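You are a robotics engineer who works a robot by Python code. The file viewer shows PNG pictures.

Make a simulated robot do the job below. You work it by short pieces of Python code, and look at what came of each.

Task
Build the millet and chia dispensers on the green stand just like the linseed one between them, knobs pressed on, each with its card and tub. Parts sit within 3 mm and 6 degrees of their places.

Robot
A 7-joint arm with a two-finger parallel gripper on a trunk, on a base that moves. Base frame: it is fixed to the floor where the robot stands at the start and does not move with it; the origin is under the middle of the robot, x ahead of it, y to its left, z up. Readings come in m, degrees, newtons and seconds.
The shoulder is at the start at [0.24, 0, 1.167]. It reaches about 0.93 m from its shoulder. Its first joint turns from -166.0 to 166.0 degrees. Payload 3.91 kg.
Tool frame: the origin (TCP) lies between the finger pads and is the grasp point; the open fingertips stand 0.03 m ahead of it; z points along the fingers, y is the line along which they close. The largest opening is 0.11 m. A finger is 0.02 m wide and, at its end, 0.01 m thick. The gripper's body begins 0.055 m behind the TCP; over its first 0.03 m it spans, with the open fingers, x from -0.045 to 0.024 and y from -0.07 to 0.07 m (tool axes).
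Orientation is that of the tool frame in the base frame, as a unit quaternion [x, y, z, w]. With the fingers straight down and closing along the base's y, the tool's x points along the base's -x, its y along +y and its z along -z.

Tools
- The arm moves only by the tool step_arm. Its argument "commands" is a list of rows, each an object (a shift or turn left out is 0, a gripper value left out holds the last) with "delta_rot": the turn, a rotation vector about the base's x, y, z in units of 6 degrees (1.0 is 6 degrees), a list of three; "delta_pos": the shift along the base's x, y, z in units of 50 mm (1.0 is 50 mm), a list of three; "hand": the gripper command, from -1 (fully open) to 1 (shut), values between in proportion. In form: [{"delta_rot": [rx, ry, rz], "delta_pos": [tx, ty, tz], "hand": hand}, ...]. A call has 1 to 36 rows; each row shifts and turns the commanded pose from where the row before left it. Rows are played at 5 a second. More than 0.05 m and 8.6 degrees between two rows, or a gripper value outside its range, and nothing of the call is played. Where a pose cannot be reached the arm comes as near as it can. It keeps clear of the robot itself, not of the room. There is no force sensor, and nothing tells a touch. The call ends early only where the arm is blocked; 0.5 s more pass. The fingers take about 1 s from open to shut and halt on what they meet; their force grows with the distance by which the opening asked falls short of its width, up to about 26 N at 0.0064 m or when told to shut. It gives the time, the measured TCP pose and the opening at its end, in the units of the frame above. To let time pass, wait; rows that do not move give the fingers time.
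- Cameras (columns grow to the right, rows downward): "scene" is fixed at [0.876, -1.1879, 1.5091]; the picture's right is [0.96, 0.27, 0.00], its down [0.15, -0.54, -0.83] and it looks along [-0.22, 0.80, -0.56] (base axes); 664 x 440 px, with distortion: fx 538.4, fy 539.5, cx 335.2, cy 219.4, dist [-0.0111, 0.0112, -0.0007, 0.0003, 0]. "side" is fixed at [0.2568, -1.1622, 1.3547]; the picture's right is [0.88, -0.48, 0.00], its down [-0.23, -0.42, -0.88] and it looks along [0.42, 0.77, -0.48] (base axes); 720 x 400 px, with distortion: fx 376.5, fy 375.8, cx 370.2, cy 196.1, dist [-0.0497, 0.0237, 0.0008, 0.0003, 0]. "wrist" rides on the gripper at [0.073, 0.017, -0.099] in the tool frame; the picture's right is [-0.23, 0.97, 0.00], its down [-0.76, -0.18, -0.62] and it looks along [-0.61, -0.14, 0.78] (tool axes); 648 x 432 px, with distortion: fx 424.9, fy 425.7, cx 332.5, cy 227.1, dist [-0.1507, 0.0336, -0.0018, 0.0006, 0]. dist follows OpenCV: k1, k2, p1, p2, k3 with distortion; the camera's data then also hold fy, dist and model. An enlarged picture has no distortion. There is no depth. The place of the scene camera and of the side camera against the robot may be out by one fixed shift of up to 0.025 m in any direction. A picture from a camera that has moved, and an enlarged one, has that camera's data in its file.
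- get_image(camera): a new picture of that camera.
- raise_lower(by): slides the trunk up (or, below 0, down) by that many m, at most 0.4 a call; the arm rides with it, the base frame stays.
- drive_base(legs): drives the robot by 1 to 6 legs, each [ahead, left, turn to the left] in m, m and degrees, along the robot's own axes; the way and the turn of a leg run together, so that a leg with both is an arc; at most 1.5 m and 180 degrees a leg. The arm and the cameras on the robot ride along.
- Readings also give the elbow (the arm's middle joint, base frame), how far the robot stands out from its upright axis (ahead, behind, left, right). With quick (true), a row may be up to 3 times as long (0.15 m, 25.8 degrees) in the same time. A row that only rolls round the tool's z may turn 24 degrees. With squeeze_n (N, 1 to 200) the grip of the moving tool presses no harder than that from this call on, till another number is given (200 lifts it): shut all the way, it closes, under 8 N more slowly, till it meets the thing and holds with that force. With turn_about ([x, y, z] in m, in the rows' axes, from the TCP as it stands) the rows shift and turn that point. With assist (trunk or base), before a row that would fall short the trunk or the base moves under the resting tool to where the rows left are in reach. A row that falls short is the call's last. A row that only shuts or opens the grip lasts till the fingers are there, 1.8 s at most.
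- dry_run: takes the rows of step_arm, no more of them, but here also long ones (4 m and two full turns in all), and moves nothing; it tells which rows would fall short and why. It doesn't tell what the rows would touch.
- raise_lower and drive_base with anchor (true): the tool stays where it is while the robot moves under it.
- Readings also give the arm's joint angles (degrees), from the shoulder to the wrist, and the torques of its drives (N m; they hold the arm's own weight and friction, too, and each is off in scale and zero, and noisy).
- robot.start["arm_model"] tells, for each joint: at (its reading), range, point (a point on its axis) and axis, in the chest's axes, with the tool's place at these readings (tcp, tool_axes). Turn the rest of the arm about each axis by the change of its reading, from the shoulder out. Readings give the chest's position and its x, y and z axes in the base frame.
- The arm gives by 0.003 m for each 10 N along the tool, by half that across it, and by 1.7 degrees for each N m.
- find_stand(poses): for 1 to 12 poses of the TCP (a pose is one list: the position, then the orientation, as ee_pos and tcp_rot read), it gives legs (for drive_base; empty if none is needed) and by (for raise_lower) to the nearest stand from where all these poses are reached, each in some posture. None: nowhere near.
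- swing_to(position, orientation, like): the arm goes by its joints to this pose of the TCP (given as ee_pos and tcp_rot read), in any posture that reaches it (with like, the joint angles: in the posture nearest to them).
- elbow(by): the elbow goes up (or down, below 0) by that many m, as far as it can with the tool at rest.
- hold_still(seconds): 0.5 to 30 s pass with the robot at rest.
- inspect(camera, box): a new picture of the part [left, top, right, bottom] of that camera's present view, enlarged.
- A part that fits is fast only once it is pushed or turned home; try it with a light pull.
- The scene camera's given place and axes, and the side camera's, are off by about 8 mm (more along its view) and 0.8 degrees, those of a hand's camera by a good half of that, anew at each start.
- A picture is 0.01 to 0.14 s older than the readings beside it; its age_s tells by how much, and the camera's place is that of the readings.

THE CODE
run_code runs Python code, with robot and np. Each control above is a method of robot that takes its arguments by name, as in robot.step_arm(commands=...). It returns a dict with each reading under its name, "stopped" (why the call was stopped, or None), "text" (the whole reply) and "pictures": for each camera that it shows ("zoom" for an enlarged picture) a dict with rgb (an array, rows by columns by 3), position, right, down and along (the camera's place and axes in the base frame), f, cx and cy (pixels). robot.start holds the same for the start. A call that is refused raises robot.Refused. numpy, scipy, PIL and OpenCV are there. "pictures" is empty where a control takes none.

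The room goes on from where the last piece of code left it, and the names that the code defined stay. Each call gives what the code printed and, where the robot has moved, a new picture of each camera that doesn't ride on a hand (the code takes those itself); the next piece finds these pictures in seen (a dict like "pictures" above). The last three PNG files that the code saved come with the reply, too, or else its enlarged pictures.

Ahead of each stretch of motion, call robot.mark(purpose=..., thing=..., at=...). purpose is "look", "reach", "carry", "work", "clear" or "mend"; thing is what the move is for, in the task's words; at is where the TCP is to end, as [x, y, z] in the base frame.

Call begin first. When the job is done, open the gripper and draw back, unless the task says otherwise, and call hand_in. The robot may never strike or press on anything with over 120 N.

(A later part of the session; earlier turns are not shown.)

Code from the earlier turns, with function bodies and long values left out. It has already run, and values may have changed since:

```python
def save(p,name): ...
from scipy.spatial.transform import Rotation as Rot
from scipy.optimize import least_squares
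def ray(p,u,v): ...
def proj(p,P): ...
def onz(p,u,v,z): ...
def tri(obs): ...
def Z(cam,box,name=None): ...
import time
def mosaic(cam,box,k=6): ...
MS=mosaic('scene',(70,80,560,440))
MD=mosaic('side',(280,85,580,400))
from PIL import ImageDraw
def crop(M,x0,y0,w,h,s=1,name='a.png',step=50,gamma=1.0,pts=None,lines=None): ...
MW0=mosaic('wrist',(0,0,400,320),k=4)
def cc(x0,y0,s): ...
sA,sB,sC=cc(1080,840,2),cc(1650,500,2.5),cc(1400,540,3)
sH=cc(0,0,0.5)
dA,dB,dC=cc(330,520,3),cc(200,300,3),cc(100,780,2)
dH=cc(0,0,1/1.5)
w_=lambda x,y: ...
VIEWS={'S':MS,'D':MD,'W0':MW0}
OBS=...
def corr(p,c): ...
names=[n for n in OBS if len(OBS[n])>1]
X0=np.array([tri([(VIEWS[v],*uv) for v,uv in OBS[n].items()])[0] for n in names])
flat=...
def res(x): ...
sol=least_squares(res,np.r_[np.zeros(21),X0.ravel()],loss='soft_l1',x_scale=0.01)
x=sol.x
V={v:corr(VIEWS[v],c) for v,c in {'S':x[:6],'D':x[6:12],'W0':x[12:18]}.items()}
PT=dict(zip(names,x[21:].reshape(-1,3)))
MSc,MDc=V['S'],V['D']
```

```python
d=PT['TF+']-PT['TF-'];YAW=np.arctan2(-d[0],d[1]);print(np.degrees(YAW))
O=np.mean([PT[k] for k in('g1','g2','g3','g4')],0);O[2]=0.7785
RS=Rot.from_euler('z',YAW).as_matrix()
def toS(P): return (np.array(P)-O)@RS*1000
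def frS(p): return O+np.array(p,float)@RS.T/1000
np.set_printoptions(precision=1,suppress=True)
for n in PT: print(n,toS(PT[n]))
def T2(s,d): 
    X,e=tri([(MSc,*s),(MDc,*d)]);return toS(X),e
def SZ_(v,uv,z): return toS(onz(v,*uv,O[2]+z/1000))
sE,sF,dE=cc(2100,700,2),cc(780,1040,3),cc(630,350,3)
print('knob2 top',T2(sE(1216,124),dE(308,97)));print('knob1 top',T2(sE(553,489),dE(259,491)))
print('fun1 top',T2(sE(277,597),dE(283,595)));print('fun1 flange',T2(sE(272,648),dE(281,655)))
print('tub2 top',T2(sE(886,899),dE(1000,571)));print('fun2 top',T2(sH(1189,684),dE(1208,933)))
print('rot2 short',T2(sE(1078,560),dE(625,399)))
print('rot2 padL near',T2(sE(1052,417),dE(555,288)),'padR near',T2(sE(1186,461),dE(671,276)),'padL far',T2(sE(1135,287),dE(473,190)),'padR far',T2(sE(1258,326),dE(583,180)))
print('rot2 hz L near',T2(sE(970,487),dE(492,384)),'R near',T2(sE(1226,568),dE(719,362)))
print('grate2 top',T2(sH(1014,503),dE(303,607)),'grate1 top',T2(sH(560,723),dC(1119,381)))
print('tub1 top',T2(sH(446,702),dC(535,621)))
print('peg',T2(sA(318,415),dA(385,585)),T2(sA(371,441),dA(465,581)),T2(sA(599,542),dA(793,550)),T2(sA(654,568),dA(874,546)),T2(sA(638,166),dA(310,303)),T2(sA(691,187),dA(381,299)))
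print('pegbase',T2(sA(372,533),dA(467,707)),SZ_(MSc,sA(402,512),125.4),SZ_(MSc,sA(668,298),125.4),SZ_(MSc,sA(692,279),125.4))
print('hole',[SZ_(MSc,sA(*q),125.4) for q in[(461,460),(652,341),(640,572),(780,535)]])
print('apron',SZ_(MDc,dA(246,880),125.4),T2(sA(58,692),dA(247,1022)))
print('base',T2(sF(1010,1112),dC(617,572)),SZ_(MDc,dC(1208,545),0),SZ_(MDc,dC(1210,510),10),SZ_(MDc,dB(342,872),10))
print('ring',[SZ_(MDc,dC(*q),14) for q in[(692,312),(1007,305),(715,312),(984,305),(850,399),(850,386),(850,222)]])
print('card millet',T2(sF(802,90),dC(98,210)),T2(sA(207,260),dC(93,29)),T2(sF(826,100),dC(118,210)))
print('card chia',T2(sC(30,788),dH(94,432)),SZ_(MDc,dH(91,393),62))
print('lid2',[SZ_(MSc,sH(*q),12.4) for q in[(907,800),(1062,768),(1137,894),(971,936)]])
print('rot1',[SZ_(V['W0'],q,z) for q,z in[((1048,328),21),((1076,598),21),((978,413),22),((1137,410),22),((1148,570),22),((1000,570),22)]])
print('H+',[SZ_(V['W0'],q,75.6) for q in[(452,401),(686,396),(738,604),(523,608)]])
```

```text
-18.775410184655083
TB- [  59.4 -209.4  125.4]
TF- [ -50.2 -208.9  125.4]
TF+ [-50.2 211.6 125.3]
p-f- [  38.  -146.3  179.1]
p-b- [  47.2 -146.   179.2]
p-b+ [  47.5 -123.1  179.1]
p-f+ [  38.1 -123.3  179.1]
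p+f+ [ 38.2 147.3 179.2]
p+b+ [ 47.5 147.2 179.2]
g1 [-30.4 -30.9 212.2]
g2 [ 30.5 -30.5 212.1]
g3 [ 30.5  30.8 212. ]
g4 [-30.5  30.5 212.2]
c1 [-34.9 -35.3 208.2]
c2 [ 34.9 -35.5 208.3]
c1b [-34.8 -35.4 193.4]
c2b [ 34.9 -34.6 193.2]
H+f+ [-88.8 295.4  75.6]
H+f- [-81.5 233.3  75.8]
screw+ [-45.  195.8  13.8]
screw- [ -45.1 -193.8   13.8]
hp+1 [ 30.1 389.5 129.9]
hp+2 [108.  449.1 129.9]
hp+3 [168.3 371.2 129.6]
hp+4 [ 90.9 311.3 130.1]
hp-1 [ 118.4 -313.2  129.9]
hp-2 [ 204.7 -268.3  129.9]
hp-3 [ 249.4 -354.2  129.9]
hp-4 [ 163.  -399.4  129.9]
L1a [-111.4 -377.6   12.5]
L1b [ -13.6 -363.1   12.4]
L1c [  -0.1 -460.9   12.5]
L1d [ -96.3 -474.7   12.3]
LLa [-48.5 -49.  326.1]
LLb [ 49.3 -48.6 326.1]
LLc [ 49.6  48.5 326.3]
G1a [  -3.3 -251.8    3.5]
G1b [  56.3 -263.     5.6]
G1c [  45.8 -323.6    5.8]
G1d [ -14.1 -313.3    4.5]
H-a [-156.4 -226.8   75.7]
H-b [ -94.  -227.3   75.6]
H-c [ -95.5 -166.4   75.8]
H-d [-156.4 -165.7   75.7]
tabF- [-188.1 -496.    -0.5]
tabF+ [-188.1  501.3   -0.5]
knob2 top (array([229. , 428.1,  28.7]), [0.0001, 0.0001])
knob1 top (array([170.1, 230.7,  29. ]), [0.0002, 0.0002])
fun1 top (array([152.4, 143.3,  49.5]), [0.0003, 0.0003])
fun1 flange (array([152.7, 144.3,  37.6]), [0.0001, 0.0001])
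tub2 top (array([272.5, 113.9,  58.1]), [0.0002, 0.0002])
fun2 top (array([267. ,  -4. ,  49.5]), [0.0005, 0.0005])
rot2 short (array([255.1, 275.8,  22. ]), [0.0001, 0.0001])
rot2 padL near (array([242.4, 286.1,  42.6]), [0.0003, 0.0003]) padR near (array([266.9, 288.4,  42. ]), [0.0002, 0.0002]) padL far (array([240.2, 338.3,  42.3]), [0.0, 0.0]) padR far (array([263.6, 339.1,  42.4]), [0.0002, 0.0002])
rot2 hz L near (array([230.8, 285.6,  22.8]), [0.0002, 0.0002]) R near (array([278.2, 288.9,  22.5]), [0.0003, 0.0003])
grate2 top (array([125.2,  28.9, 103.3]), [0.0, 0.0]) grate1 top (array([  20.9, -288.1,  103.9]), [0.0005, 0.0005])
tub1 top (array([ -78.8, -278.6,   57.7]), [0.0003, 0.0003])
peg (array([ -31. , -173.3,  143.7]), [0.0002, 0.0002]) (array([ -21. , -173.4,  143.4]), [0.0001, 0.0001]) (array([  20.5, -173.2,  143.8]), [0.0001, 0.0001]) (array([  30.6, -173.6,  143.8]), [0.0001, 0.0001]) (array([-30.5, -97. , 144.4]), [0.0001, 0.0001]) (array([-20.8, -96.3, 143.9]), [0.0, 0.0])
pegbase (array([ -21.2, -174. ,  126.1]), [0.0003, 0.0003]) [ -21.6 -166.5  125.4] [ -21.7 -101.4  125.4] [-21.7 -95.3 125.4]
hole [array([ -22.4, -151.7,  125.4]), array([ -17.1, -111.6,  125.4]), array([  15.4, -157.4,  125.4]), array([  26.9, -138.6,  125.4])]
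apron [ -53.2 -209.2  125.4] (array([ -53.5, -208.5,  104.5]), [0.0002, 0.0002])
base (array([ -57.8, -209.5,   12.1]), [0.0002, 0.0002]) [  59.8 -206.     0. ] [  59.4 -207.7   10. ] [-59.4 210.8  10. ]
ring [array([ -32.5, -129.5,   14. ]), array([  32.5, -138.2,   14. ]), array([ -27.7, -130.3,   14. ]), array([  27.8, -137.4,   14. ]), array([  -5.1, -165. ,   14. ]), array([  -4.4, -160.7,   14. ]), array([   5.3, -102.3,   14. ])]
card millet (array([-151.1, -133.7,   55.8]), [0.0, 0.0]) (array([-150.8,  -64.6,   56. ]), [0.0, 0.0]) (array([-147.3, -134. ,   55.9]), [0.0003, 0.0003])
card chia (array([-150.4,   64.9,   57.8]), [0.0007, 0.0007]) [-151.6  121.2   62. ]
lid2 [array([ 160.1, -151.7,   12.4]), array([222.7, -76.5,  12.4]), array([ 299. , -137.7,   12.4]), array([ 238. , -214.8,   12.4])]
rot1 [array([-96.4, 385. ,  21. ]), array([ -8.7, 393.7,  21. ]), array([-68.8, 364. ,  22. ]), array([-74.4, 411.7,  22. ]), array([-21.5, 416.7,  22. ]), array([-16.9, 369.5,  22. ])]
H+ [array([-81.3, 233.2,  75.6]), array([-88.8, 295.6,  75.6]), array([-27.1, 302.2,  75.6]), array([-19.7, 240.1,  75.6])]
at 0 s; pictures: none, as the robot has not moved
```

```python
open('ef.py','w').write('''
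import numpy as np,cv2
from scipy.spatial.transform import Rotation as Rot
from scipy.optimize import least_squares
from scipy.ndimage import map_coordinates
def Tm(t=(0,0,0),rx=0,ry=0,rz=0):
    T=np.eye(4);T[:3,3]=t
    if rx or ry or rz:
        a,b,c=np.radians([rx,ry,rz]);ca,sa,cb,sb,cc,sc=np.cos(a),np.sin(a),np.cos(b),np.sin(b),np.cos(c),np.sin(c)
        T[:3,:3]=np.array([[cc,-sc,0],[sc,cc,0],[0,0,1]])@np.array([[cb,0,sb],[0,1,0],[-sb,0,cb]])@np.array([[1,0,0],[0,ca,-sa],[0,sa,ca]])
    return T
def ap(T,P): return np.asarray(P,float)@T[:3,:3].T+T[:3,3]
# prims: dict(k,T,d,op,ed)
def Box(T,x0,x1,y0,y1,z0,z1,op=True,ed=True): return dict(k='box',T=T,d=np.array([[x0,y0,z0],[x1,y1,z1]],float),op=op,ed=ed)
def Cone(T,z0,z1,r0,r1=None,op=True,ed='tbs'): return dict(k='cone',T=T,d=np.array([z0,z1,r0,r0 if r1 is None else r1],float),op=op,ed=ed)
def Circ(T,z,r): return dict(k='cone',T=T,d=np.array([z,z,r,r],float),op=False,ed='c')
def Seg(T,p,q): return dict(k='seg',T=T,d=np.array([p,q],float),op=False,ed=True)
def Rect(T,hx,hy,z):
    c=[(-hx,-hy,z),(hx,-hy,z),(hx,hy,z),(-hx,hy,z)];return [Seg(T,c[i],c[(i+1)%4]) for i in range(4)]
def pos(pr,U):
    d=pr['d']
    if pr['k'] in('box','seg'): L=d[0]+U*(d[1]-d[0])
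    else:
        r=d[2]+U[:,2]*(d[3]-d[2]);L=np.stack([r*U[:,0],r*U[:,1],d[0]+U[:,2]*(d[1]-d[0])],1)
    return ap(pr['T'],L)
def curves(pr,C,ds):
    if not pr['ed']: return []
    T=pr['T'];c=(C-T[:3,3])@T[:3,:3];d=pr['d'];out=[]
    def ts(L,m=0.8):
        n=int(np.clip(L/ds,3,60));e=min(0.3,m/max(L,1e-3));return np.linspace(e,1-e,n)
    if pr['k']=='seg':
        t=ts(np.linalg.norm(d[1]-d[0]));out.append(np.repeat(t[:,None],3,1))
    elif pr['k']=='box':
        lo,hi=d.min(0),d.max(0);fl=d[0]>d[1]
        vis=lambda a,s:(c[a]>hi[a]) if (s^fl[a]) else (c[a]<lo[a])
        for a in range(3):
            if isinstance(pr['ed'],str) and 'xyz'[a] not in pr['ed']: continue
            b,e=[i for i in range(3) if i!=a]
            for s in(0,1):
                for s2 in(0,1):
                    if (vis(b,s) or vis(e,s2)) and hi[a]-lo[a]>2.5:
                        t=ts(hi[a]-lo[a]);U=np.zeros((len(t),3));U[:,a]=t;U[:,b]=s;U[:,e]=s2;out.append(U)
    else:
        z0,z1,r0,r1=d;ed=pr['ed'];n=int(np.clip(2*np.pi*max(r0,r1)/ds,16,90));th=np.arange(n)*2*np.pi/n
        if ed=='c': return [np.stack([np.cos(th),np.sin(th),0*th],1)]
        k=(r1-r0)/(z1-z0);rho=np.hypot(c[0],c[1]);ph=np.arctan2(c[1],c[0]);q=(r0+k*(c[2]-z0))/rho
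        al=np.arccos(np.clip(q,-1,1))
        for ch,w,cap in(('t',1,c[2]>z1),('b',0,c[2]<z0)):
            if ch in ed:
                a=th if cap else ph+np.linspace(-al,al,max(3,int(n*al/np.pi)))*0.95
                out.append(np.stack([np.cos(a),np.sin(a),0*a+w],1))
        if 's' in ed and abs(q)<1 and z1-z0>2.5:
            t=ts(z1-z0)
            for s in(-1,1): out.append(np.stack([0*t+np.cos(ph+s*al),0*t+np.sin(ph+s*al),t],1))
    return out
def planes(pr,sh):
    d=pr['d']
    if pr['k']=='box':
        lo,hi=d.min(0),d.max(0);return np.r_[np.eye(3),-np.eye(3)],np.r_[hi-sh,-lo-sh]
    z0,z1,r0,r1=d;k=(r1-r0)/(z1-z0);th=np.arange(20)*np.pi/10
    N=np.r_[np.stack([np.cos(th),np.sin(th),0*th-k],1),[[0,0,1],[0,0,-1]]]
    return N,np.r_[0*th+(r0-k*z0)*0.987-sh,z1-sh,-z0-sh]
def occl(prims,C,P,own=None):
    o=np.zeros(len(P),bool)
    for j,pr in enumerate(prims):
        if not pr['op']: continue
        T=pr['T'];c=(C-T[:3,3])@T[:3,:3];L=(P-T[:3,3])@T[:3,:3];N,h=planes(pr,0.15)
        a=N@c-h;b=(L-c)@N.T
        with np.errstate(all='ignore'): t=-a/b
        tin=np.where(b<0,t,-9).max(1);tout=np.where(b>0,t,9).min(1)
        m=(tin<tout)&(tin<1)&(tout>0)
        if own is not None: m&=own!=j
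        o|=m
    return o
def pj(v,P):
    c=(P-v['C'])@v['A'];x=c[:,0]/c[:,2];y=c[:,1]/c[:,2]
    if v.get('dist') is not None:
        k1,k2,p1,p2,k3=v['dist'];r2=np.minimum(x*x+y*y,2);f=1+k1*r2+k2*r2*r2+k3*r2**3
        x,y=x*f+2*p1*x*y+p2*(r2+2*x*x),y*f+p1*(r2+2*y*y)+2*p2*x*y
    return np.stack([v['f']*x+v['cx'],v.get('fy',v['f'])*y+v['cy']],1)
def samples(prims,v,ds=2.0,occ=()):
    I=[];U=[];U2=[];cid=[];n=0
    for i,pr in enumerate(prims):
        for u in curves(pr,v['C'],ds):
            g=np.gradient(u,axis=0);I+=[i]*len(u);U.append(u);U2.append(u+0.01*g);cid+=[n]*len(u);n+=1
    if not U: return None
    I=np.array(I);U=np.concatenate(U);U2=np.concatenate(U2);cid=np.array(cid)
    P=allpos(prims,I,U);uv=pj(v,P);t=pj(v,allpos(prims,I,U2))-uv;t/=np.linalg.norm(t,axis=1)[:,None]+1e-12
    H,W=v['rgb'].shape[:2]
    ok=(uv[:,0]>8)&(uv[:,0]<W-8)&(uv[:,1]>8)&(uv[:,1]<H-8)&((P-v['C'])@v['A'][:,2]>10)
    if ok.any(): ok[ok]=~occl(list(prims)+list(occ),v['C'],P[ok],I[ok])
    return dict(I=I[ok],U=U[ok],uv=uv[ok],t=t[ok],cid=cid[ok])
def allpos(prims,I,U):
    P=np.zeros((len(I),3))
    if len(I)==0: return P
    br=np.r_[0,np.flatnonzero(np.diff(I))+1,len(I)]
    for s,e in zip(br[:-1],br[1:]): P[s:e]=pos(prims[I[s]],U[s:e])
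    return P
def prep(v):
    if 'g' not in v['src']: v['src']['g']=cv2.GaussianBlur((255*(v['rgb'].astype(np.float32)/255)**0.75),(0,0),0.7)
    return v['src']['g']
def measure(v,s,w,thr=3.0):
    g=prep(v);n=np.stack([-s['t'][:,1],s['t'][:,0]],1);o=np.arange(-w-1,w+1.01,0.5)
    pf=0
    for a in(-2,-1,0,1,2):
        q=s['uv'][:,None]+n[:,None]*o[None,:,None]+a*s['t'][:,None]
        pf=pf+cv2.remap(g,q[...,0].astype(np.float32),q[...,1].astype(np.float32),cv2.INTER_LINEAR)/5
    gr=np.linalg.norm(pf[:,2:]-pf[:,:-2],axis=2);o=o[1:-1]
    pk=np.zeros_like(gr);pk[:,1:-1]=gr[:,1:-1]*((gr[:,1:-1]>=gr[:,:-2])&(gr[:,1:-1]>gr[:,2:]))
    j=np.argmax(pk**0.6*np.exp(-0.5*(o/(0.6*w))**2),1).clip(1,len(o)-2);i=np.arange(len(j))
    a,b,c=gr[i,j-1],gr[i,j],gr[i,j+1];off=o[j]+0.25*(a-c)/np.minimum(a-2*b+c,-1e-6)
    ok=pk[i,j]>thr
    return dict(I=s['I'][ok],U=s['U'][ok],n=n[ok],m=(s['uv']+n*off[:,None])[ok],w=np.minimum(1,b[ok]/12)**0.5,cid=s['cid'][ok])
def fit(P,free,objs,viewf,vnames,ws=(8,5,3,3),prior=None,ds=2.0,occ=None,sig=0.7,extra=None,verbose=True,skip=()):
    # objs: {name:f(P)->prims}; viewf(P,name)->view ; objs f may take the view name
    P=dict(P);prior=prior or {}
    for w in ws:
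        ms=[]
        for vn in vnames:
            v=viewf(P,vn);prs={on:f(P,vn) for on,f in objs.items()};oc=occ(P,vn) if occ else []
            for on in objs:
                if (on,vn) in skip or not prs[on]: continue
                s=samples(prs[on],v,ds,[p for o2 in prs if o2!=on for p in prs[o2]]+oc)
                if s is None or len(s['I'])==0: continue
                m=measure(v,s,w)
                if len(m['I']): ms.append((vn,on,m))
        def blk(Q,vn,on,m): return ((pj(viewf(Q,vn),allpos(objs[on](Q,vn),m['I'],m['U']))-m['m'])*m['n']).sum(1)
        class Tr(dict):
            def __getitem__(s,k): s.used.add(k);return dict.__getitem__(s,k)
            def get(s,k,d=None): s.used.add(k);return dict.get(s,k,d)
        deps=[]
        for vn,on,m in ms:
            t=Tr(P);t.used=set();blk(t,vn,on,m);deps.append([j for j,k in enumerate(free) if k in t.used])
        Js=[];rs=[]
        for (vn,on,m),dp in zip(ms,deps):
            r=blk(P,vn,on,m);J=np.zeros((len(r),len(free)))
            for j in dp:
                Q=dict(P);Q[free[j]]+=0.01;J[:,j]=(blk(Q,vn,on,m)-r)/0.01
            Js.append(J);rs.append(r)
        J=np.concatenate(Js);r=np.concatenate(rs);w0=np.concatenate([m['w'] for _,_,m in ms])
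        x0=np.array([P[k] for k in free]);mu=np.array([prior.get(k,(P[k],3))[0] for k in free]);sg=np.array([prior.get(k,(0,3))[1] for k in free])
        He=0;ge=0
        if extra:
            re=extra(P);Je=np.zeros((len(re),len(free)))
            for j,k in enumerate(free):
                Q=dict(P);Q[k]+=0.01;Je[:,j]=(extra(Q)-re)/0.01
            He=Je.T@Je;ge=Je.T@re
        dx=np.zeros(len(free))
        for it in range(14):
            c=max(1.0,w*0.6*0.8**it);e=r+J@dx;W=w0**2/(1+(e/c)**2)**1.5/sig**2/4
            Hh=(J*W[:,None]).T@J+np.diag(1/sg**2)+He
            dx=-np.linalg.solve(Hh,J.T@(W*r)+(x0-mu)/sg**2+ge)
        for k,d in zip(free,dx): P[k]=P[k]+d
    e=r+J@dx;sd=dict(zip(free,np.sqrt(np.diag(np.linalg.inv(Hh)))))
    if verbose:
        k=0;st={}
        for vn,on,m in ms: st.setdefault(vn,[]).append(e[k:k+len(m['I'])]);k+=len(m['I'])
        print({vn:(sum(map(len,x)),round(float(np.median(np.abs(np.concatenate(x)))),2)) for vn,x in st.items()})
    return P,sd
''')
import importlib,sys;sys.path.insert(0,'.');import ef;importlib.reload(ef)
from ef import Tm,ap,Box,Cone,Circ,Seg,Rect,pj
P=dict(Ox=O[0]*1000,Oy=O[1]*1000,Oz=778.5,yaw=np.degrees(YAW),
 sF=-50.2,sB=59.5,sL=210,zt=125.4,tt=8,apF=-53.4,apz=104.5,bF=-58.5,zb=11,wF=47.5,pitch=135,poF=38.1,poB=47.4,poH=12,poZ=179.2,pgA0=20.8,pgA1=30.7,pgB0=32.5,pgB1=38.4,pgZ=143.8,rh=27,rg0=27.8,rg1=32.5,rgz=14.5,
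 fR=34,fz0=34,fz1=37.6,cR=26,cz=49.5,cRi=23,f0=14,f1=25,
 hA=31.2,hB=31.2,hZ=75.7,hT=3,
 oH=49,oZ=130,oT=4,oR=6,kH=35,kZ=15,kI=24,
 gH=30.6,gT=4,gr=4,gR=8,gZ=103.5,gz=87,
 lH=49.2,lZ=12.4,lT=3,lhA=7.5,lhB=40,lhZ=28,lsA=3.5,lsB=36.5,
 tR=27,tr=25,tZ=58,tRi=24,
 nR=17.5,nr=10,nZ=29,nz=16,
 rR=24,rL=26,rT=1.1,rh_=8,ra=4,rS=37,rLg=52,rz=21.8,
 cdB=34.7,cdT=2,cdZ=56,cdz=6,
 Lh=129,Lo=193.3,Lg=208.2,Ll=313.7,Lkz=168,Lka=-64)
PARTS={'fun1':('fun',152.5,143.7,0),'fun2':('fun',267,-4,0),'hou1':('hou',-125.5,-196.5,0),'hou2':('hou',-54.2,267.8,6.6),
'hop1':('hop',183.9,-333.8,27.5),'hop2':('hop',99.3,380.3,37.6),'gra1':('gra',21.1,-288,-10),'gra2':('gra',125.2,28.9,35),
'lid1':('lid',-55.4,-419,-82),'lid2':('lid',230,-145,50.5),'tub1':('tub',-78.8,-278.6,0),'tub2':('tub',272.5,113.9,0),
'kno1':('kno',170.1,230.7,0),'kno2':('kno',229,428.1,0),'rot1':('rot',-45.4,390.4,5.7),'rot2':('rot',253.3,313,-87),
'carM':('car',-149.1,-99.3,0),'carC':('car',-149,95,0)}
for n,(k,a,b,t) in PARTS.items():
    P.update({n+'.a':a,n+'.b':b,n+'.t':t,n+'.z':0,n+'.rx':0,n+'.ry':0})
def TS(P): return Tm((P['Ox'],P['Oy'],P['Oz']),rz=P['yaw'])
def m_stand(P,T):
    L=P['sL'];zt=P['zt']
    o=[Box(T,P['sF'],P['sB'],-L,L,zt-P['tt'],zt),Box(T,P['apF'],P['sF'],-L,L,P['apz'],zt),Box(T,P['wF'],P['sB'],-L,L,P['zb'],zt-P['tt'],ed='z'),Box(T,P['bF'],P['sB'],-L,L,0,P['zb'])]
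    for s in(-1,0,1):
        t=T@Tm((0,s*P['pitch'],0))
        o.append(Box(t,P['poF'],P['poB'],-P['poH'],P['poH'],zt,P['poZ']))
        for i in(-1,1):
            for j in(-1,1): o.append(Box(t,i*P['pgA0'],i*P['pgA1'],j*P['pgB0'],j*P['pgB1'],zt,P['pgZ']-4,ed='z'))
        if s: o+=[Circ(t,zt,P['rh']),Circ(t,P['rgz'],P['rg0']),Circ(t,P['rgz'],P['rg1'])]
    return o
def m_fun(P,T): return [Cone(T,P['fz0'],P['fz1'],P['fR']),Cone(T,P['fz1'],P['cz']-2,P['cR'],ed='s'),Circ(T,P['cz'],P['cRi']),Cone(T,0,P['fz0']-4,P['f0'],P['f1'],ed='sb')]
def m_hou(P,T):
    A,B,Z,t=P['hA'],P['hB'],P['hZ'],P['hT']
    return [Box(T,-A,A,-B,-B+t,0,Z),Box(T,-A,A,B-t,B,0,Z)]
def m_hop(P,T):
    H,Z,t,r,k,kz,ki=P['oH'],P['oZ'],P['oT'],P['oR'],P['kH'],P['kZ'],P['kI']
    o=[Box(T,-H,H,-H,-H+t,Z-r,Z,ed='x'),Box(T,-H,H,H-t,H,Z-r,Z,ed='x'),Box(T,-H,-H+t,-H,H,Z-r,Z,ed='y'),Box(T,H-t,H,-H,H,Z-r,Z,ed='y'),Box(T,-k,k,-k,k,0,kz)]
    return o+Rect(T,ki,ki,kz)
def m_gra(P,T):
    H=P['gH'];return [Box(T,-H,H,-H,H,0,P['gT']),Cone(T,P['gT'],P['gz'],P['gr'],ed='s'),Cone(T,P['gz'],P['gZ'],P['gR'])]
def m_lid(P,T):
    H=P['lH'];return [Box(T,-H,H,-H,H,P['lZ']-P['lT'],P['lZ']),Box(T,-P['lhA'],P['lhA'],-P['lhB'],P['lhB'],P['lZ'],P['lhZ'])]+Rect(T,P['lsA'],P['lsB'],P['lhZ'])
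def m_tub(P,T): return [Cone(T,0,P['tZ'],P['tr'],P['tR']),Circ(T,P['tZ'],P['tRi'])]
def m_kno(P,T): return [Cone(T,0,P['nz'],P['nr'],ed='sb'),Cone(T,P['nz'],P['nZ'],P['nR'])]
def m_rot(P,T,centred=False):
    T=T if centred else T@Tm((0,0,P['rz']));o=[]
    for i in range(6): o.append(Box(T@Tm(rx=60*i),-P['rL'],P['rL'],P['rh_'],P['rR'],-P['rT'],P['rT']))
    t=T@Tm(ry=90)
    return o+[Cone(t,-P['rL'],P['rL'],P['rh_'],ed=''),Cone(t,P['rL'],P['rS'],P['ra'],ed='ts'),Cone(t,-P['rLg'],-P['rL'],P['ra'],ed='bs')]
def m_car(P,T): return [Box(T,-P['cdT'],P['cdT'],-P['cdB'],P['cdB'],P['cdz'],P['cdZ'])]
MOD=dict(fun=m_fun,hou=m_hou,hop=m_hop,gra=m_gra,lid=m_lid,tub=m_tub,kno=m_kno,rot=m_rot,car=m_car)
def TP(P,n): return TS(P)@Tm((P[n+'.a'],P[n+'.b'],P[n+'.z']),P[n+'.rx'],P[n+'.ry'],P[n+'.t'])
def m_lin(P,T):
    return m_hou(P,T@Tm((0,0,P['Lh'])))+m_hop(P,T@Tm((0,0,P['Lo'])))+m_gra(P,T@Tm((0,0,P['Lg'])))+m_lid(P,T@Tm((0,0,P['Ll'])))+m_kno(P,T@Tm((P['Lka']+P['nZ'],0,P['Lkz']),ry=-90))+m_car(P,T@Tm((0,0,P['Lc'])))
P['Lc']=320
OBJ={'stand':lambda P,v:m_stand(P,TS(P)),'lin':lambda P,v:m_lin(P,TS(P))}
for n,(k,*_) in PARTS.items(): OBJ[n]=(lambda n,k:lambda P,v:MOD[k](P,TP(P,n)))(n,k)
# cameras: correction in camera axes (mm, deg)
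PIC={'S':MS,'D':MD,'W0':MW0}
def setcam(c,nom,cor):
    A=np.stack([nom['right'],nom['down'],nom['along']],1);A2=np.stack([cor['right'],cor['down'],cor['along']],1)
    t=A.T@(cor['position']-nom['position'])*1000;r=np.degrees(Rot.from_matrix(np.linalg.inv(A)@A2).as_rotvec())
    for i in range(3): P[c+'.t%d'%i]=t[i];P[c+'.r%d'%i]=r[i]
setcam('scene',MS,V['S']);setcam('side',MD,V['D']);setcam('wrist',MW0,V['W0'])
def viewf(P,vn):
    p=PIC[vn];c=p['cam'];A=np.stack([p['right'],p['down'],p['along']],1);u,_,vt=np.linalg.svd(A);A=u@vt
    C=np.array(p['position'])*1000+A@np.array([P[c+'.t%d'%i] for i in range(3)])
    A=A@Rot.from_rotvec(np.radians([P[c+'.r%d'%i] for i in range(3)])).as_matrix()
    if c=='wrist':
        e=np.array([P.get(vn+'.e%d'%i,0) for i in range(6)]);R=Rot.from_rotvec(np.radians(e[3:])).as_matrix();t=p['tcp'][0]*1000
        C=t+R@(C-t)+e[:3];A=R@A
    return dict(C=C,A=A,f=p['f'],fy=p.get('fy',p['f']),cx=p['cx'],cy=p['cy'],dist=p.get('dist'),rgb=p['rgb'],src=p)
def overlay(vn,objs,P_,box=None,s=1,name='a.png',gamma=0.8,margin=40,occ=None,rad=0):
    v=viewf(P_,vn);prs=[p for f in objs.values() for p in f(P_,vn)];sm=ef.samples(prs,v,1.5,occ(P_,vn) if occ else ())
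    if box is None:
        lo=sm['uv'].min(0)-margin;hi=sm['uv'].max(0)+margin;box=(*lo.astype(int),*(hi-lo).astype(int))
    if s is None: s=min(4,1300/max(box[2:]))
    im=crop(PIC[vn],*box,s,None,100 if s<2 else 50,gamma);d=ImageDraw.Draw(im)
    for u,w in sm['uv']:
        X,Y=(u-box[0]+0.5)*s-0.5,(w-box[1]+0.5)*s-0.5;d.rectangle([round(X),round(Y),round(X)+rad,round(Y)+rad],fill=(0,255,255))
    if name: im.save(name)
    return im
overlay('S',OBJ,P,(250,50,2600,2110),0.6,'a.png');overlay('D',OBJ,P,(50,0,1400,1750),0.8,'b.png');overlay('W0',OBJ,P,(0,0,1300,1280),1,'c.png')
```

```text
at 0 s; pictures: a.png, b.png, c.png
```

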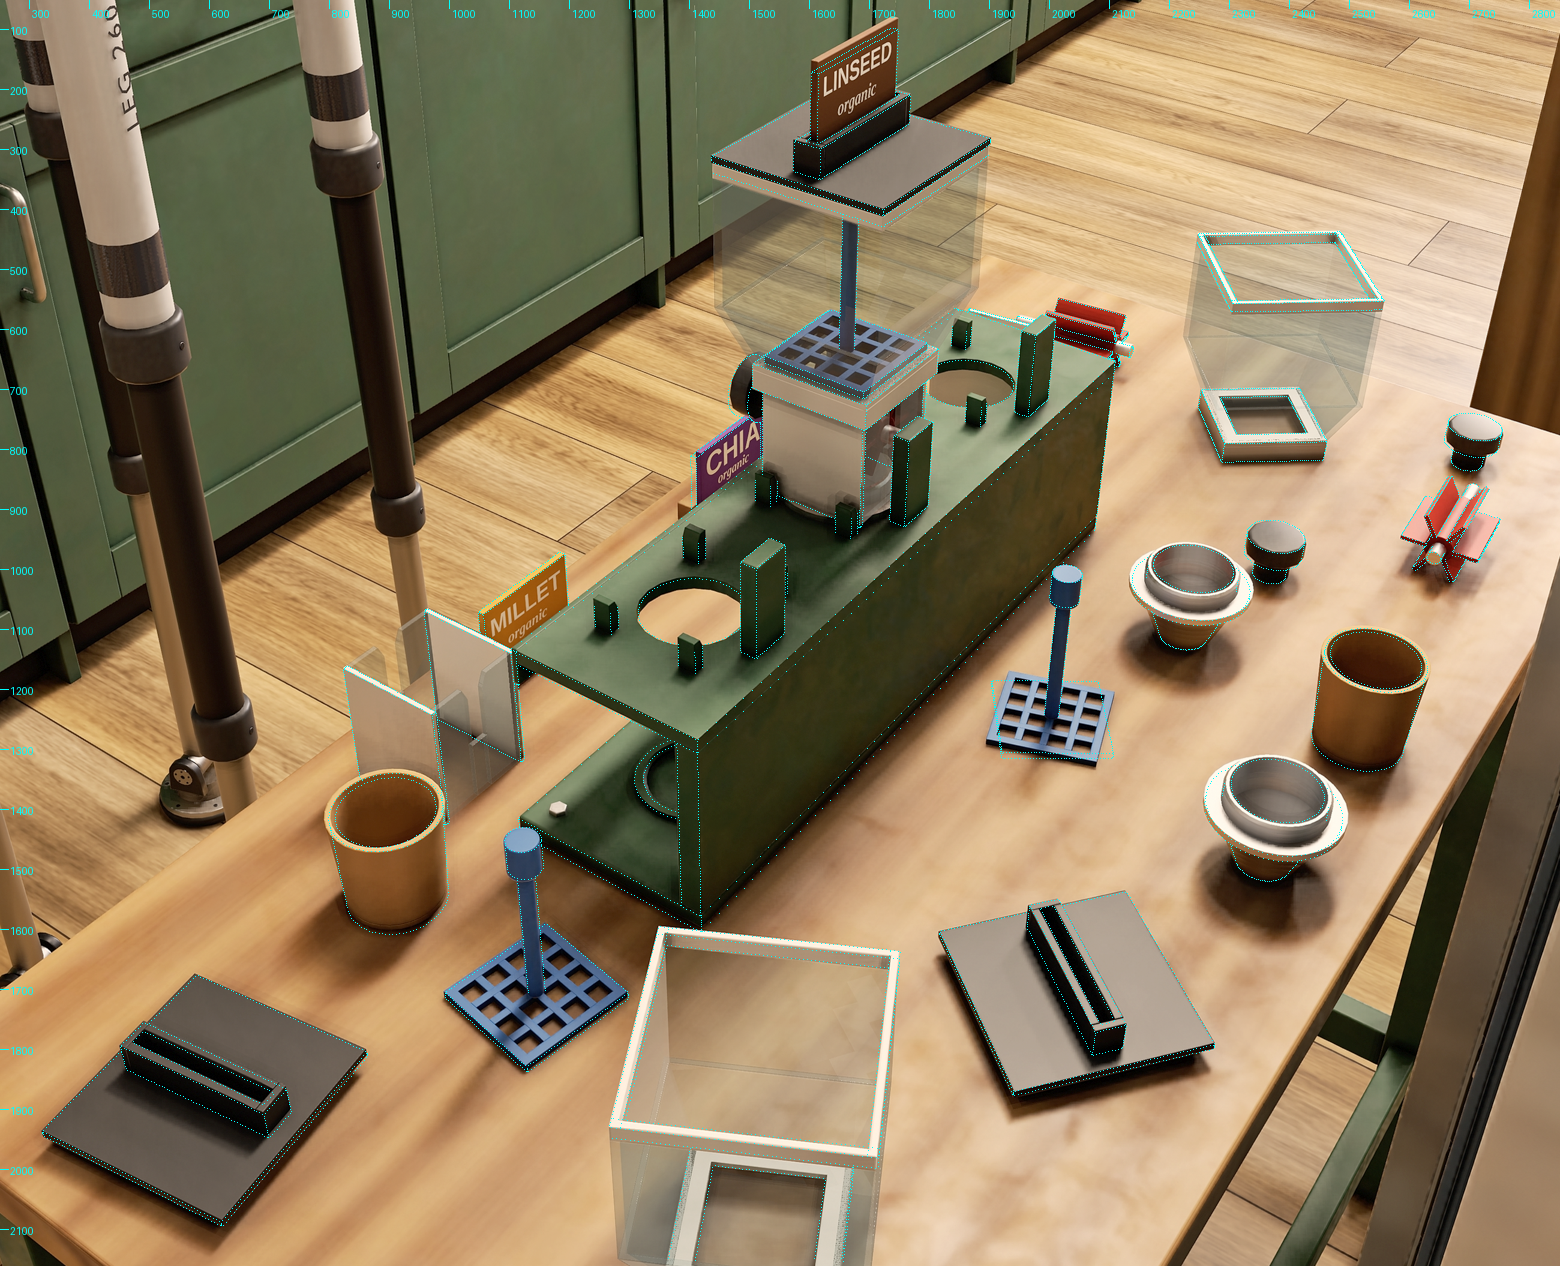

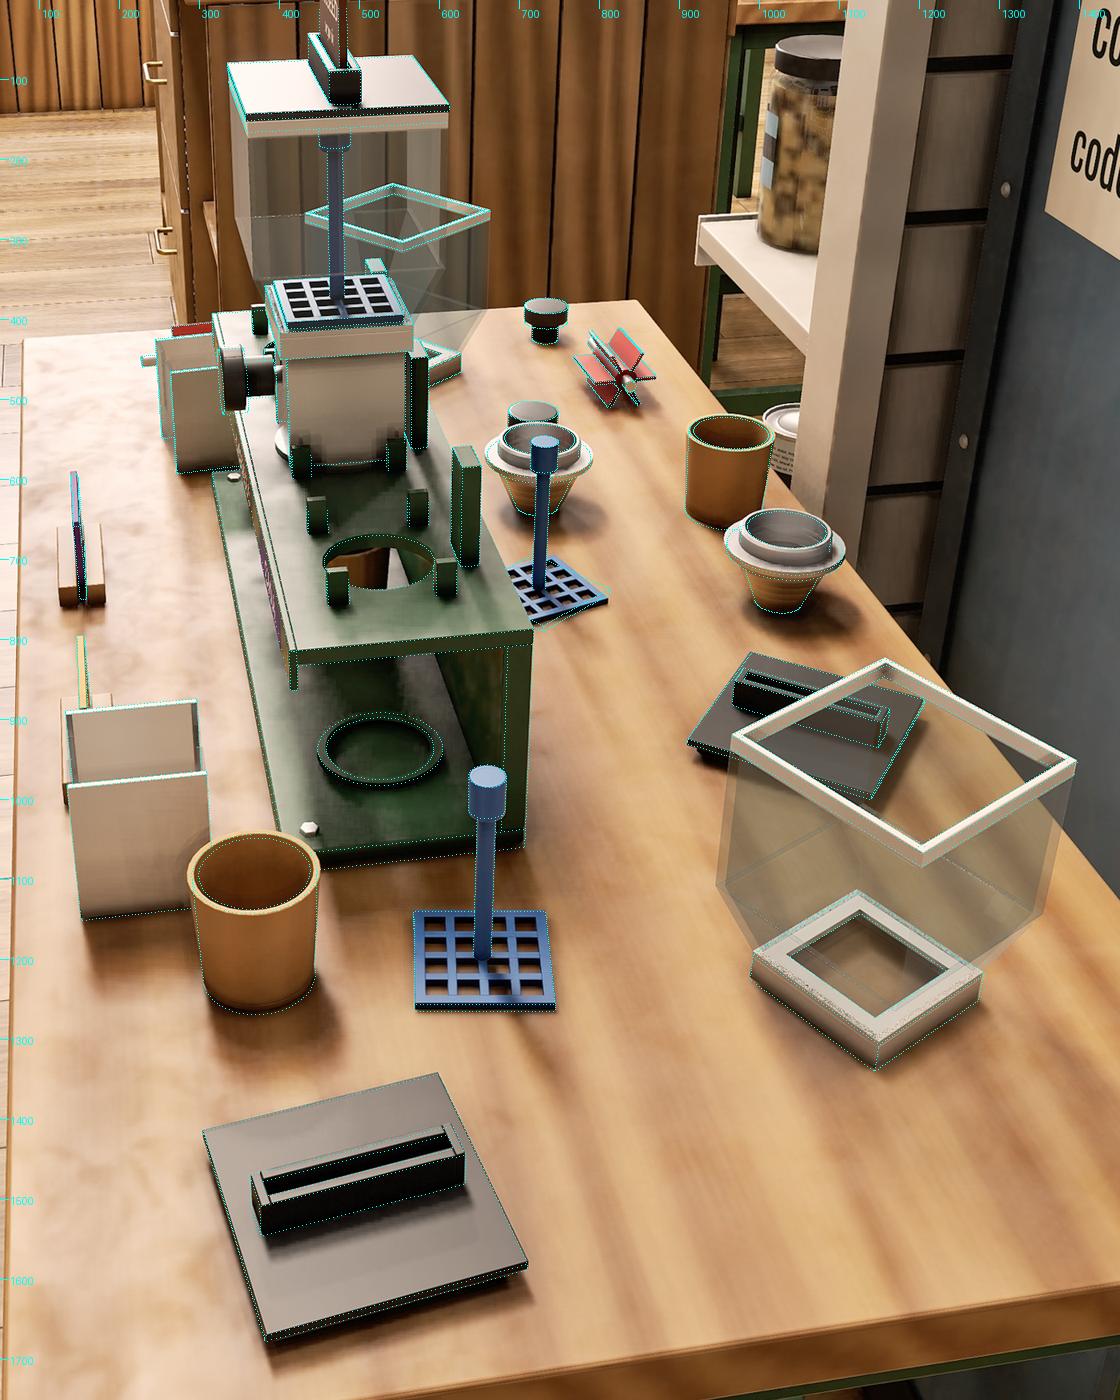

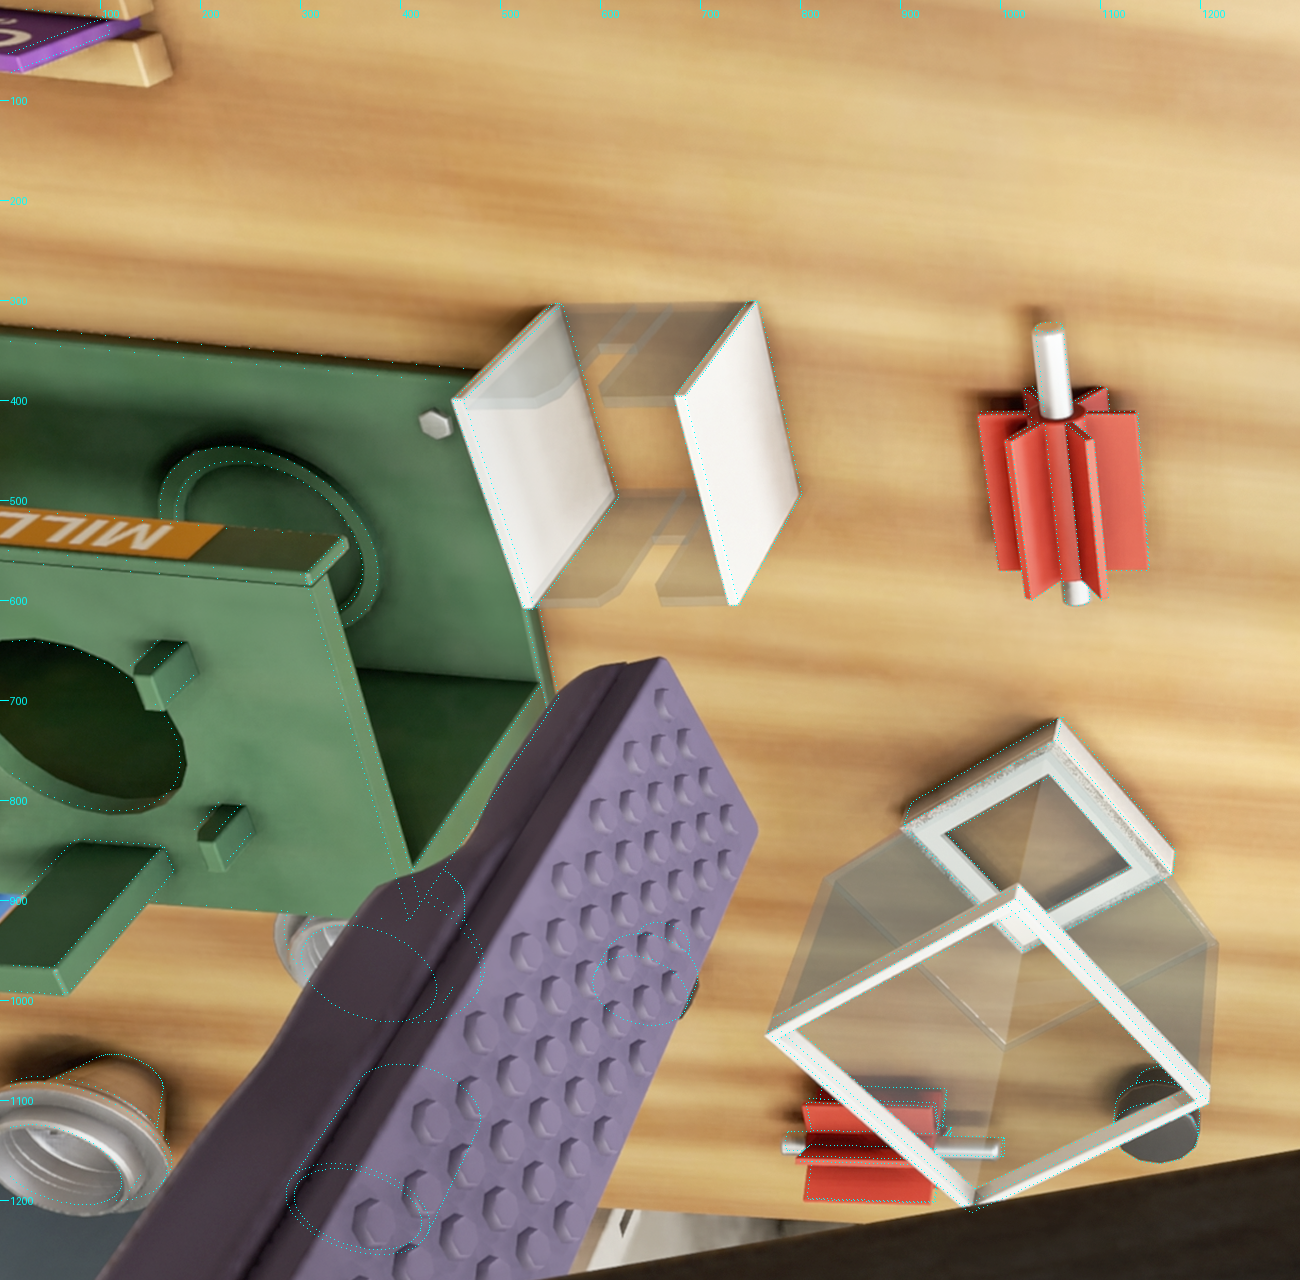

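```python
MW0['w']=109.8
P.update({'gra2.t':25,'oR':8,'Lc':323,'Lka':-61,'fgX':10,'fgZ':30,'fgW':0,'fgx0':0,'carC.b':97})
def Ttcp(P,vn):
    p=PIC[vn];t,q=p['tcp'];T=np.eye(4);T[:3,:3]=Rot.from_quat(q).as_matrix();T[:3,3]=np.array(t)*1000
    g=p.get('grp',vn);e=np.array([P.get(g+'.e%d'%i,0) for i in range(6)]);R=Rot.from_rotvec(np.radians(e[3:])).as_matrix()
    T[:3,:3]=R@T[:3,:3];T[:3,3]+=e[:3];return T
def viewf(P,vn):
    p=PIC[vn];c=p['cam']
    if 'A' not in p:
        A=np.stack([p['right'],p['down'],p['along']],1);u,_,vt=np.linalg.svd(A);p['A']=u@vt
    A=p['A'];C=np.array(p['position'])*1000+A@np.array([P[c+'.t%d'%i] for i in range(3)])
    A=A@Rot.from_rotvec(np.radians([P[c+'.r%d'%i] for i in range(3)])).as_matrix()
    if c=='wrist':
        g=p.get('grp',vn);e=np.array([P.get(g+'.e%d'%i,0) for i in range(6)]);R=Rot.from_rotvec(np.radians(e[3:])).as_matrix();t=np.array(p['tcp'][0])*1000
        C=t+R@(C-t)+e[:3];A=R@A
    return dict(C=C,A=A,f=p['f'],fy=p.get('fy',p['f']),cx=p['cx'],cy=p['cy'],dist=p.get('dist'),rgb=p['rgb'],src=p)
def occg(P,vn):
    if 'tcp' not in PIC[vn]: return []
    T=Ttcp(P,vn);h=PIC[vn]['w']/2;o=[]
    for s in(-1,1): o+=[Box(T,-11,11,s*(h+0.3),s*(h+11),-55,30.5,ed=False),Box(T,-11,11,s*(h+0.3),s*(h+16),-55,8,ed=False)]
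    o.append(Box(T,-46,25,-75,75,-90,-54,ed=False))
    if PIC[vn]['cam']!='wrist': o+=[Cone(T,-260,-85,50,ed=''),Box(T,50,95,-10,45,-125,-78,ed=False)]
    return o
def m_fing(P,vn):
    if 'tcp' not in PIC[vn]: return []
    T=Ttcp(P,vn);h=PIC[vn]['w']/2+P['fgW'];o=[];X=P['fgX'];Zf=P['fgZ']
    for s in(-1,1): o+=[Seg(T,(-X,s*h,Zf),(X,s*h,Zf)),Seg(T,(X,s*h,Zf),(X,s*h,-30)),Seg(T,(-X,s*h,Zf),(-X,s*h,-30))]
    return o
MW0b=mosaic('wrist',(100,40,648,380),k=3);MW0b['tcp']=MW0['tcp'];MW0b['w']=109.8;MW0b['grp']='W0';PIC['W0b']=MW0b
overlay('W0b',{'f':m_fing},P,(0,0,1644,1020),0.9,'a.png',0.6,rad=1)
DIM=['sF','sB','sL','zt','tt','apF','apz','bF','zb','wF','pitch','poF','poB','poH','poZ','pgA0','pgA1','pgB0','pgB1','rh','rg0','rg1','rgz','fR','fz0','fz1','cR','cz','cRi','f0','f1','hA','hB','hZ','hT','oH','oZ','oT','oR','kH','kZ','kI','gH','gT','gr','gR','gZ','gz','lH','lZ','lT','lhA','lhB','lhZ','lsA','lsB','tR','tr','tZ','tRi','nR','nr','nZ','nz','rR','rL','rT','ra','rS','rLg','rz','cdB','cdT','cdZ','Lh','Lo','Lg','Ll','Lkz','Lka','Lc']
POS=[n+s for n,(k,*_) in PARTS.items() for s in(('.a','.b') if k in('fun','tub','kno') else ('.a','.b','.t'))]
CAM=lambda c:[c+'.%s%d'%(a,i) for a in'tr' for i in range(3)]
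free=DIM+POS+['Ox','Oy','Oz','yaw']+CAM('scene')+CAM('side')
t0=time.time();P1,sd=ef.fit(P,free,OBJ,viewf,['S','D','W0'],ws=(8,6,4,3,3),occ=occg);print(time.time()-t0)
print({k:round(P1[k],2) for k in free})
```

```text
{'S': (8606, 0.25), 'D': (8273, 0.24), 'W0': (2947, 0.52)}
18.027626752853394
{'sF': np.float64(-49.72), 'sB': np.float64(59.46), 'sL': np.float64(209.3), 'zt': np.float64(124.37), 'tt': np.float64(7.98), 'apF': np.float64(-53.31), 'apz': np.float64(101.92), 'bF': np.float64(-59.28), 'zb': np.float64(9.29), 'wF': np.float64(46.12), 'pitch': np.float64(134.63), 'poF': np.float64(38.05), 'poB': np.float64(47.71), 'poH': np.float64(11.28), 'poZ': np.float64(177.93), 'pgA0': np.float64(20.98), 'pgA1': np.float64(30.85), 'pgB0': np.float64(32.48), 'pgB1': np.float64(38.82), 'rh': np.float64(27.95), 'rg0': np.float64(28.18), 'rg1': np.float64(32.81), 'rgz': np.float64(14.39), 'fR': np.float64(35.7), 'fz0': np.float64(34.82), 'fz1': np.float64(38.81), 'cR': np.float64(27.3), 'cz': np.float64(48.79), 'cRi': np.float64(24.19), 'f0': np.float64(15.8), 'f1': np.float64(29.17), 'hA': np.float64(31.1), 'hB': np.float64(31.05), 'hZ': np.float64(74.39), 'hT': np.float64(2.57), 'oH': np.float64(48.91), 'oZ': np.float64(129.32), 'oT': np.float64(3.14), 'oR': np.float64(7.9), 'kH': np.float64(35.01), 'kZ': np.float64(14.81), 'kI': np.float64(24.84), 'gH': np.float64(30.66), 'gT': np.float64(4.02), 'gr': np.float64(3.89), 'gR': np.float64(7.87), 'gZ': np.float64(102.64), 'gz': np.float64(84.59), 'lH': np.float64(49.25), 'lZ': np.float64(11.93), 'lT': np.float64(4.24), 'lhA': np.float64(7.88), 'lhB': np.float64(39.68), 'lhZ': np.float64(27.81), 'lsA': np.float64(4.09), 'lsB': np.float64(36.27), 'tR': np.float64(25.78), 'tr': np.float64(24.67), 'tZ': np.float64(57.62), 'tRi':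 np.float64(25.77), 'nR': np.float64(17.01), 'nr': np.float64(10.81), 'nZ': np.float64(27.57), 'nz': np.float64(16.03), 'rR': np.float64(23.78), 'rL': np.float64(25.73), 'rT': np.float64(1.29), 'ra': np.float64(4.73), 'rS': np.float64(36.79), 'rLg': np.float64(50.56), 'rz': np.float64(21.54), 'cdB': np.float64(34.49), 'cdT': np.float64(1.92), 'cdZ': np.float64(54.41), 'Lh': np.float64(126.34), 'Lo': np.float64(191.91), 'Lg': np.float64(206.85), 'Ll': np.float64(313.55), 'Lkz': np.float64(168.49), 'Lka': np.float64(-63.45), 'Lc': np.float64(322.96), 'fun1.a': np.float64(152.67), 'fun1.b': np.float64(142.06), 'fun2.a': np.float64(267.63), 'fun2.b': np.float64(-3.81), 'hou1.a': np.float64(-125.69), 'hou1.b': np.float64(-196.75), 'hou1.t': np.float64(-0.14), 'hou2.a': np.float64(-53.93), 'hou2.b': np.float64(265.69), 'hou2.t': np.float64(6.44), 'hop1.a': np.float64(184.24), 'hop1.b': np.float64(-333.36), 'hop1.t': np.float64(27.48), 'hop2.a': np.float64(99.1), 'hop2.b': np.float64(377.6), 'hop2.t': np.float64(38.2), 'gra1.a': np.float64(21.2), 'gra1.b': np.float64(-288.5), 'gra1.t': np.float64(-9.87), 'gra2.a': np.float64(125.45), 'gra2.b': np.float64(28.05), 'gra2.t': np.float64(17.8), 'lid1.a': np.float64(-55.42), 'lid1.b': np.float64(-418.97), 'lid1.t': np.float64(-81.44), 'lid2.a': np.float64(230.22), 'lid2.b': np.float64(-145.05), 'lid2.t': np.float64(51.17), 'tub1.a': np.float64(-79.21), 'tub1.b': np.float64(-278.5), 'tub2.a': np.float64(272.46), 'tub2.b': np.float64(113.04), 'kno1.a': np.float64(170.56), 'kno1.b': np.float64(229.75), 'kno2.a': np.float64(229.21), 'kno2.b': np.float64(426.32), 'rot1.a': np.float64(-45.56), 'rot1.b': np.float64(388.11), 'rot1.t': np.float64(6.03), 'rot2.a': np.float64(253.06), 'rot2.b': np.float64(309.73), 'rot2.t': np.float64(-86.91),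 'carM.a': np.float64(-149.48), 'carM.b': np.float64(-99.75), 'carM.t': np.float64(-0.07), 'carC.a': np.float64(-149.44), 'carC.b': np.float64(99.85), 'carC.t': np.float64(-0.09), 'Ox': np.float64(674.97), 'Oy': np.float64(-341.56), 'Oz': np.float64(781.7), 'yaw': np.float64(-18.74), 'scene.t0': np.float64(8.49), 'scene.t1': np.float64(8.55), 'scene.t2': np.float64(0.62), 'scene.r0': np.float64(0.4), 'scene.r1': np.float64(0.17), 'scene.r2': np.float64(-0.84), 'side.t0': np.float64(4.01), 'side.t1': np.float64(5.71), 'side.t2': np.float64(19.53), 'side.r0': np.float64(0.24), 'side.r1': np.float64(-0.19), 'side.r2': np.float64(-0.17)}
at 0 s; pictures: a.png
```

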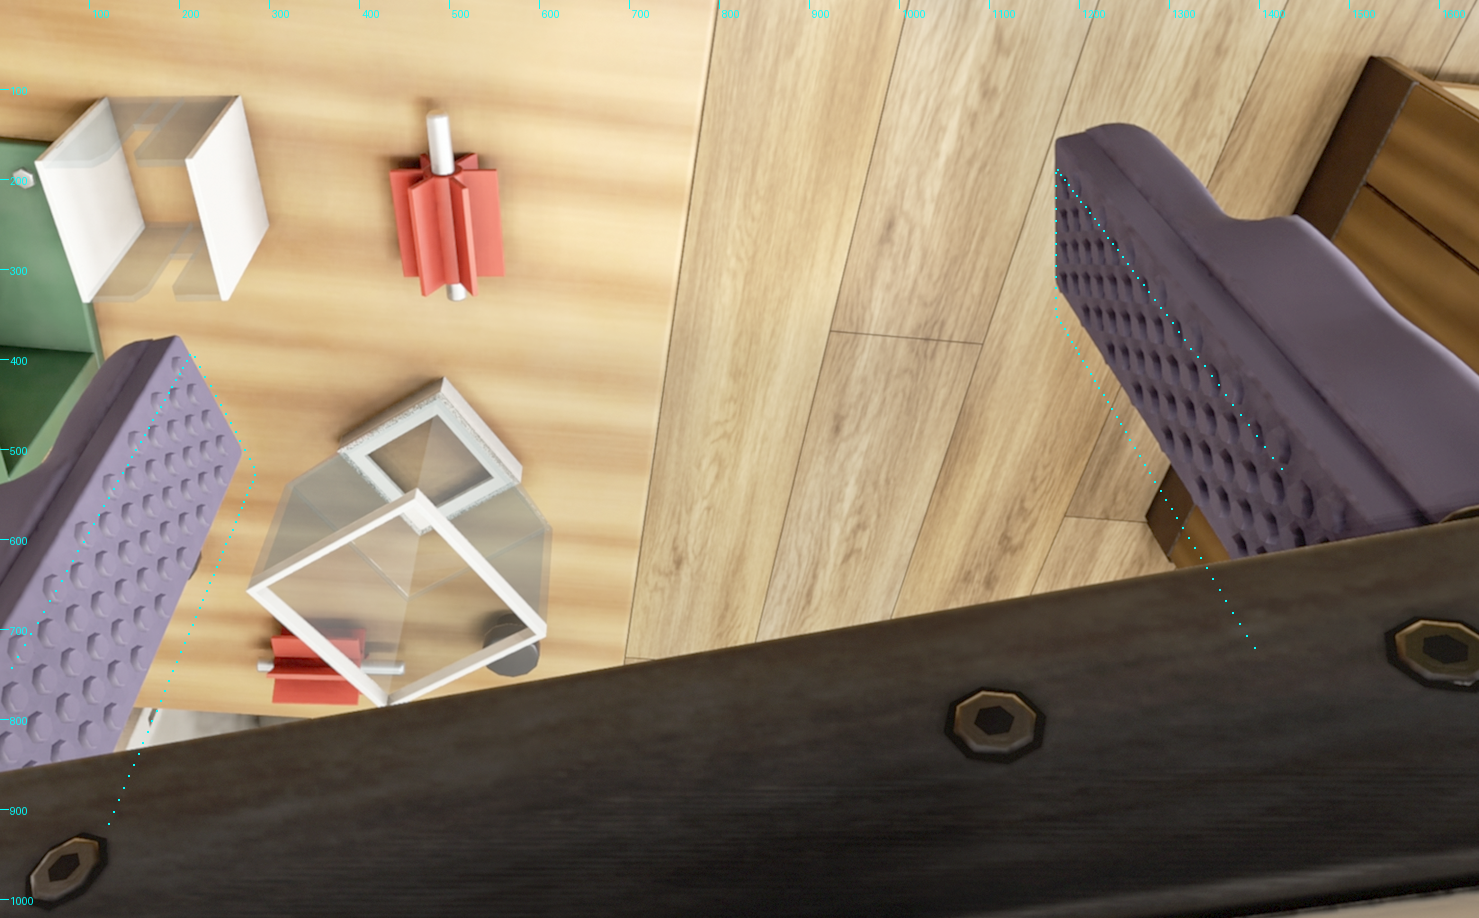

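```python
P={k:float(v) for k,v in P1.items()};P.update({'tR':27,'tRi':24,'tr':25})
def show(P,keys,sd=None): print(', '.join('%s=%.2f'%(k,P[k])+('(%.2f)'%sd[k] if sd and k in sd else '') for k in keys))
cs=np.array([(178,336),(243,452),(1056,139),(1057,287)])/0.9
def f(x):
    Q=dict(P);Q.update(zip(CAM('wrist'),x));T=Ttcp(Q,'W0b')
    pts=ap(T,[(10,-54.9,30),(-10,-54.9,30),(10,54.9,30),(-10,54.9,30)])
    return np.r_[((pj(viewf(Q,'W0b'),pts)-cs)/2).ravel(),x[:3]/3,x[3:]/0.3]
s=least_squares(f,np.zeros(6));print(np.round(s.x,2),s.fun)
P.update(zip(CAM('wrist'),s.x))
MD0g=Z('side',[235,0,355,66]);MD0g.update(cam='side',tcp=MW0['tcp'],w=109.8,grp='W0');PIC['D0g']=MD0g
overlay('W0b',{'f':m_fing},P,(0,0,1644,1020),0.9,'a.png',0.6,rad=1)
overlay('D0g',{'f':m_fing},P,(150,0,300,350),4,'b.png',0.5,rad=1)
```

```text
[ 1.1  1.7  1.9 -0.2  0.   0.4] [-0.5 -2.   1.1  1.6 -0.1 -0.9 -0.3  1.5  0.4  0.6  0.6 -0.6  0.   1.3]
at 0 s; pictures: a.png, b.png
```

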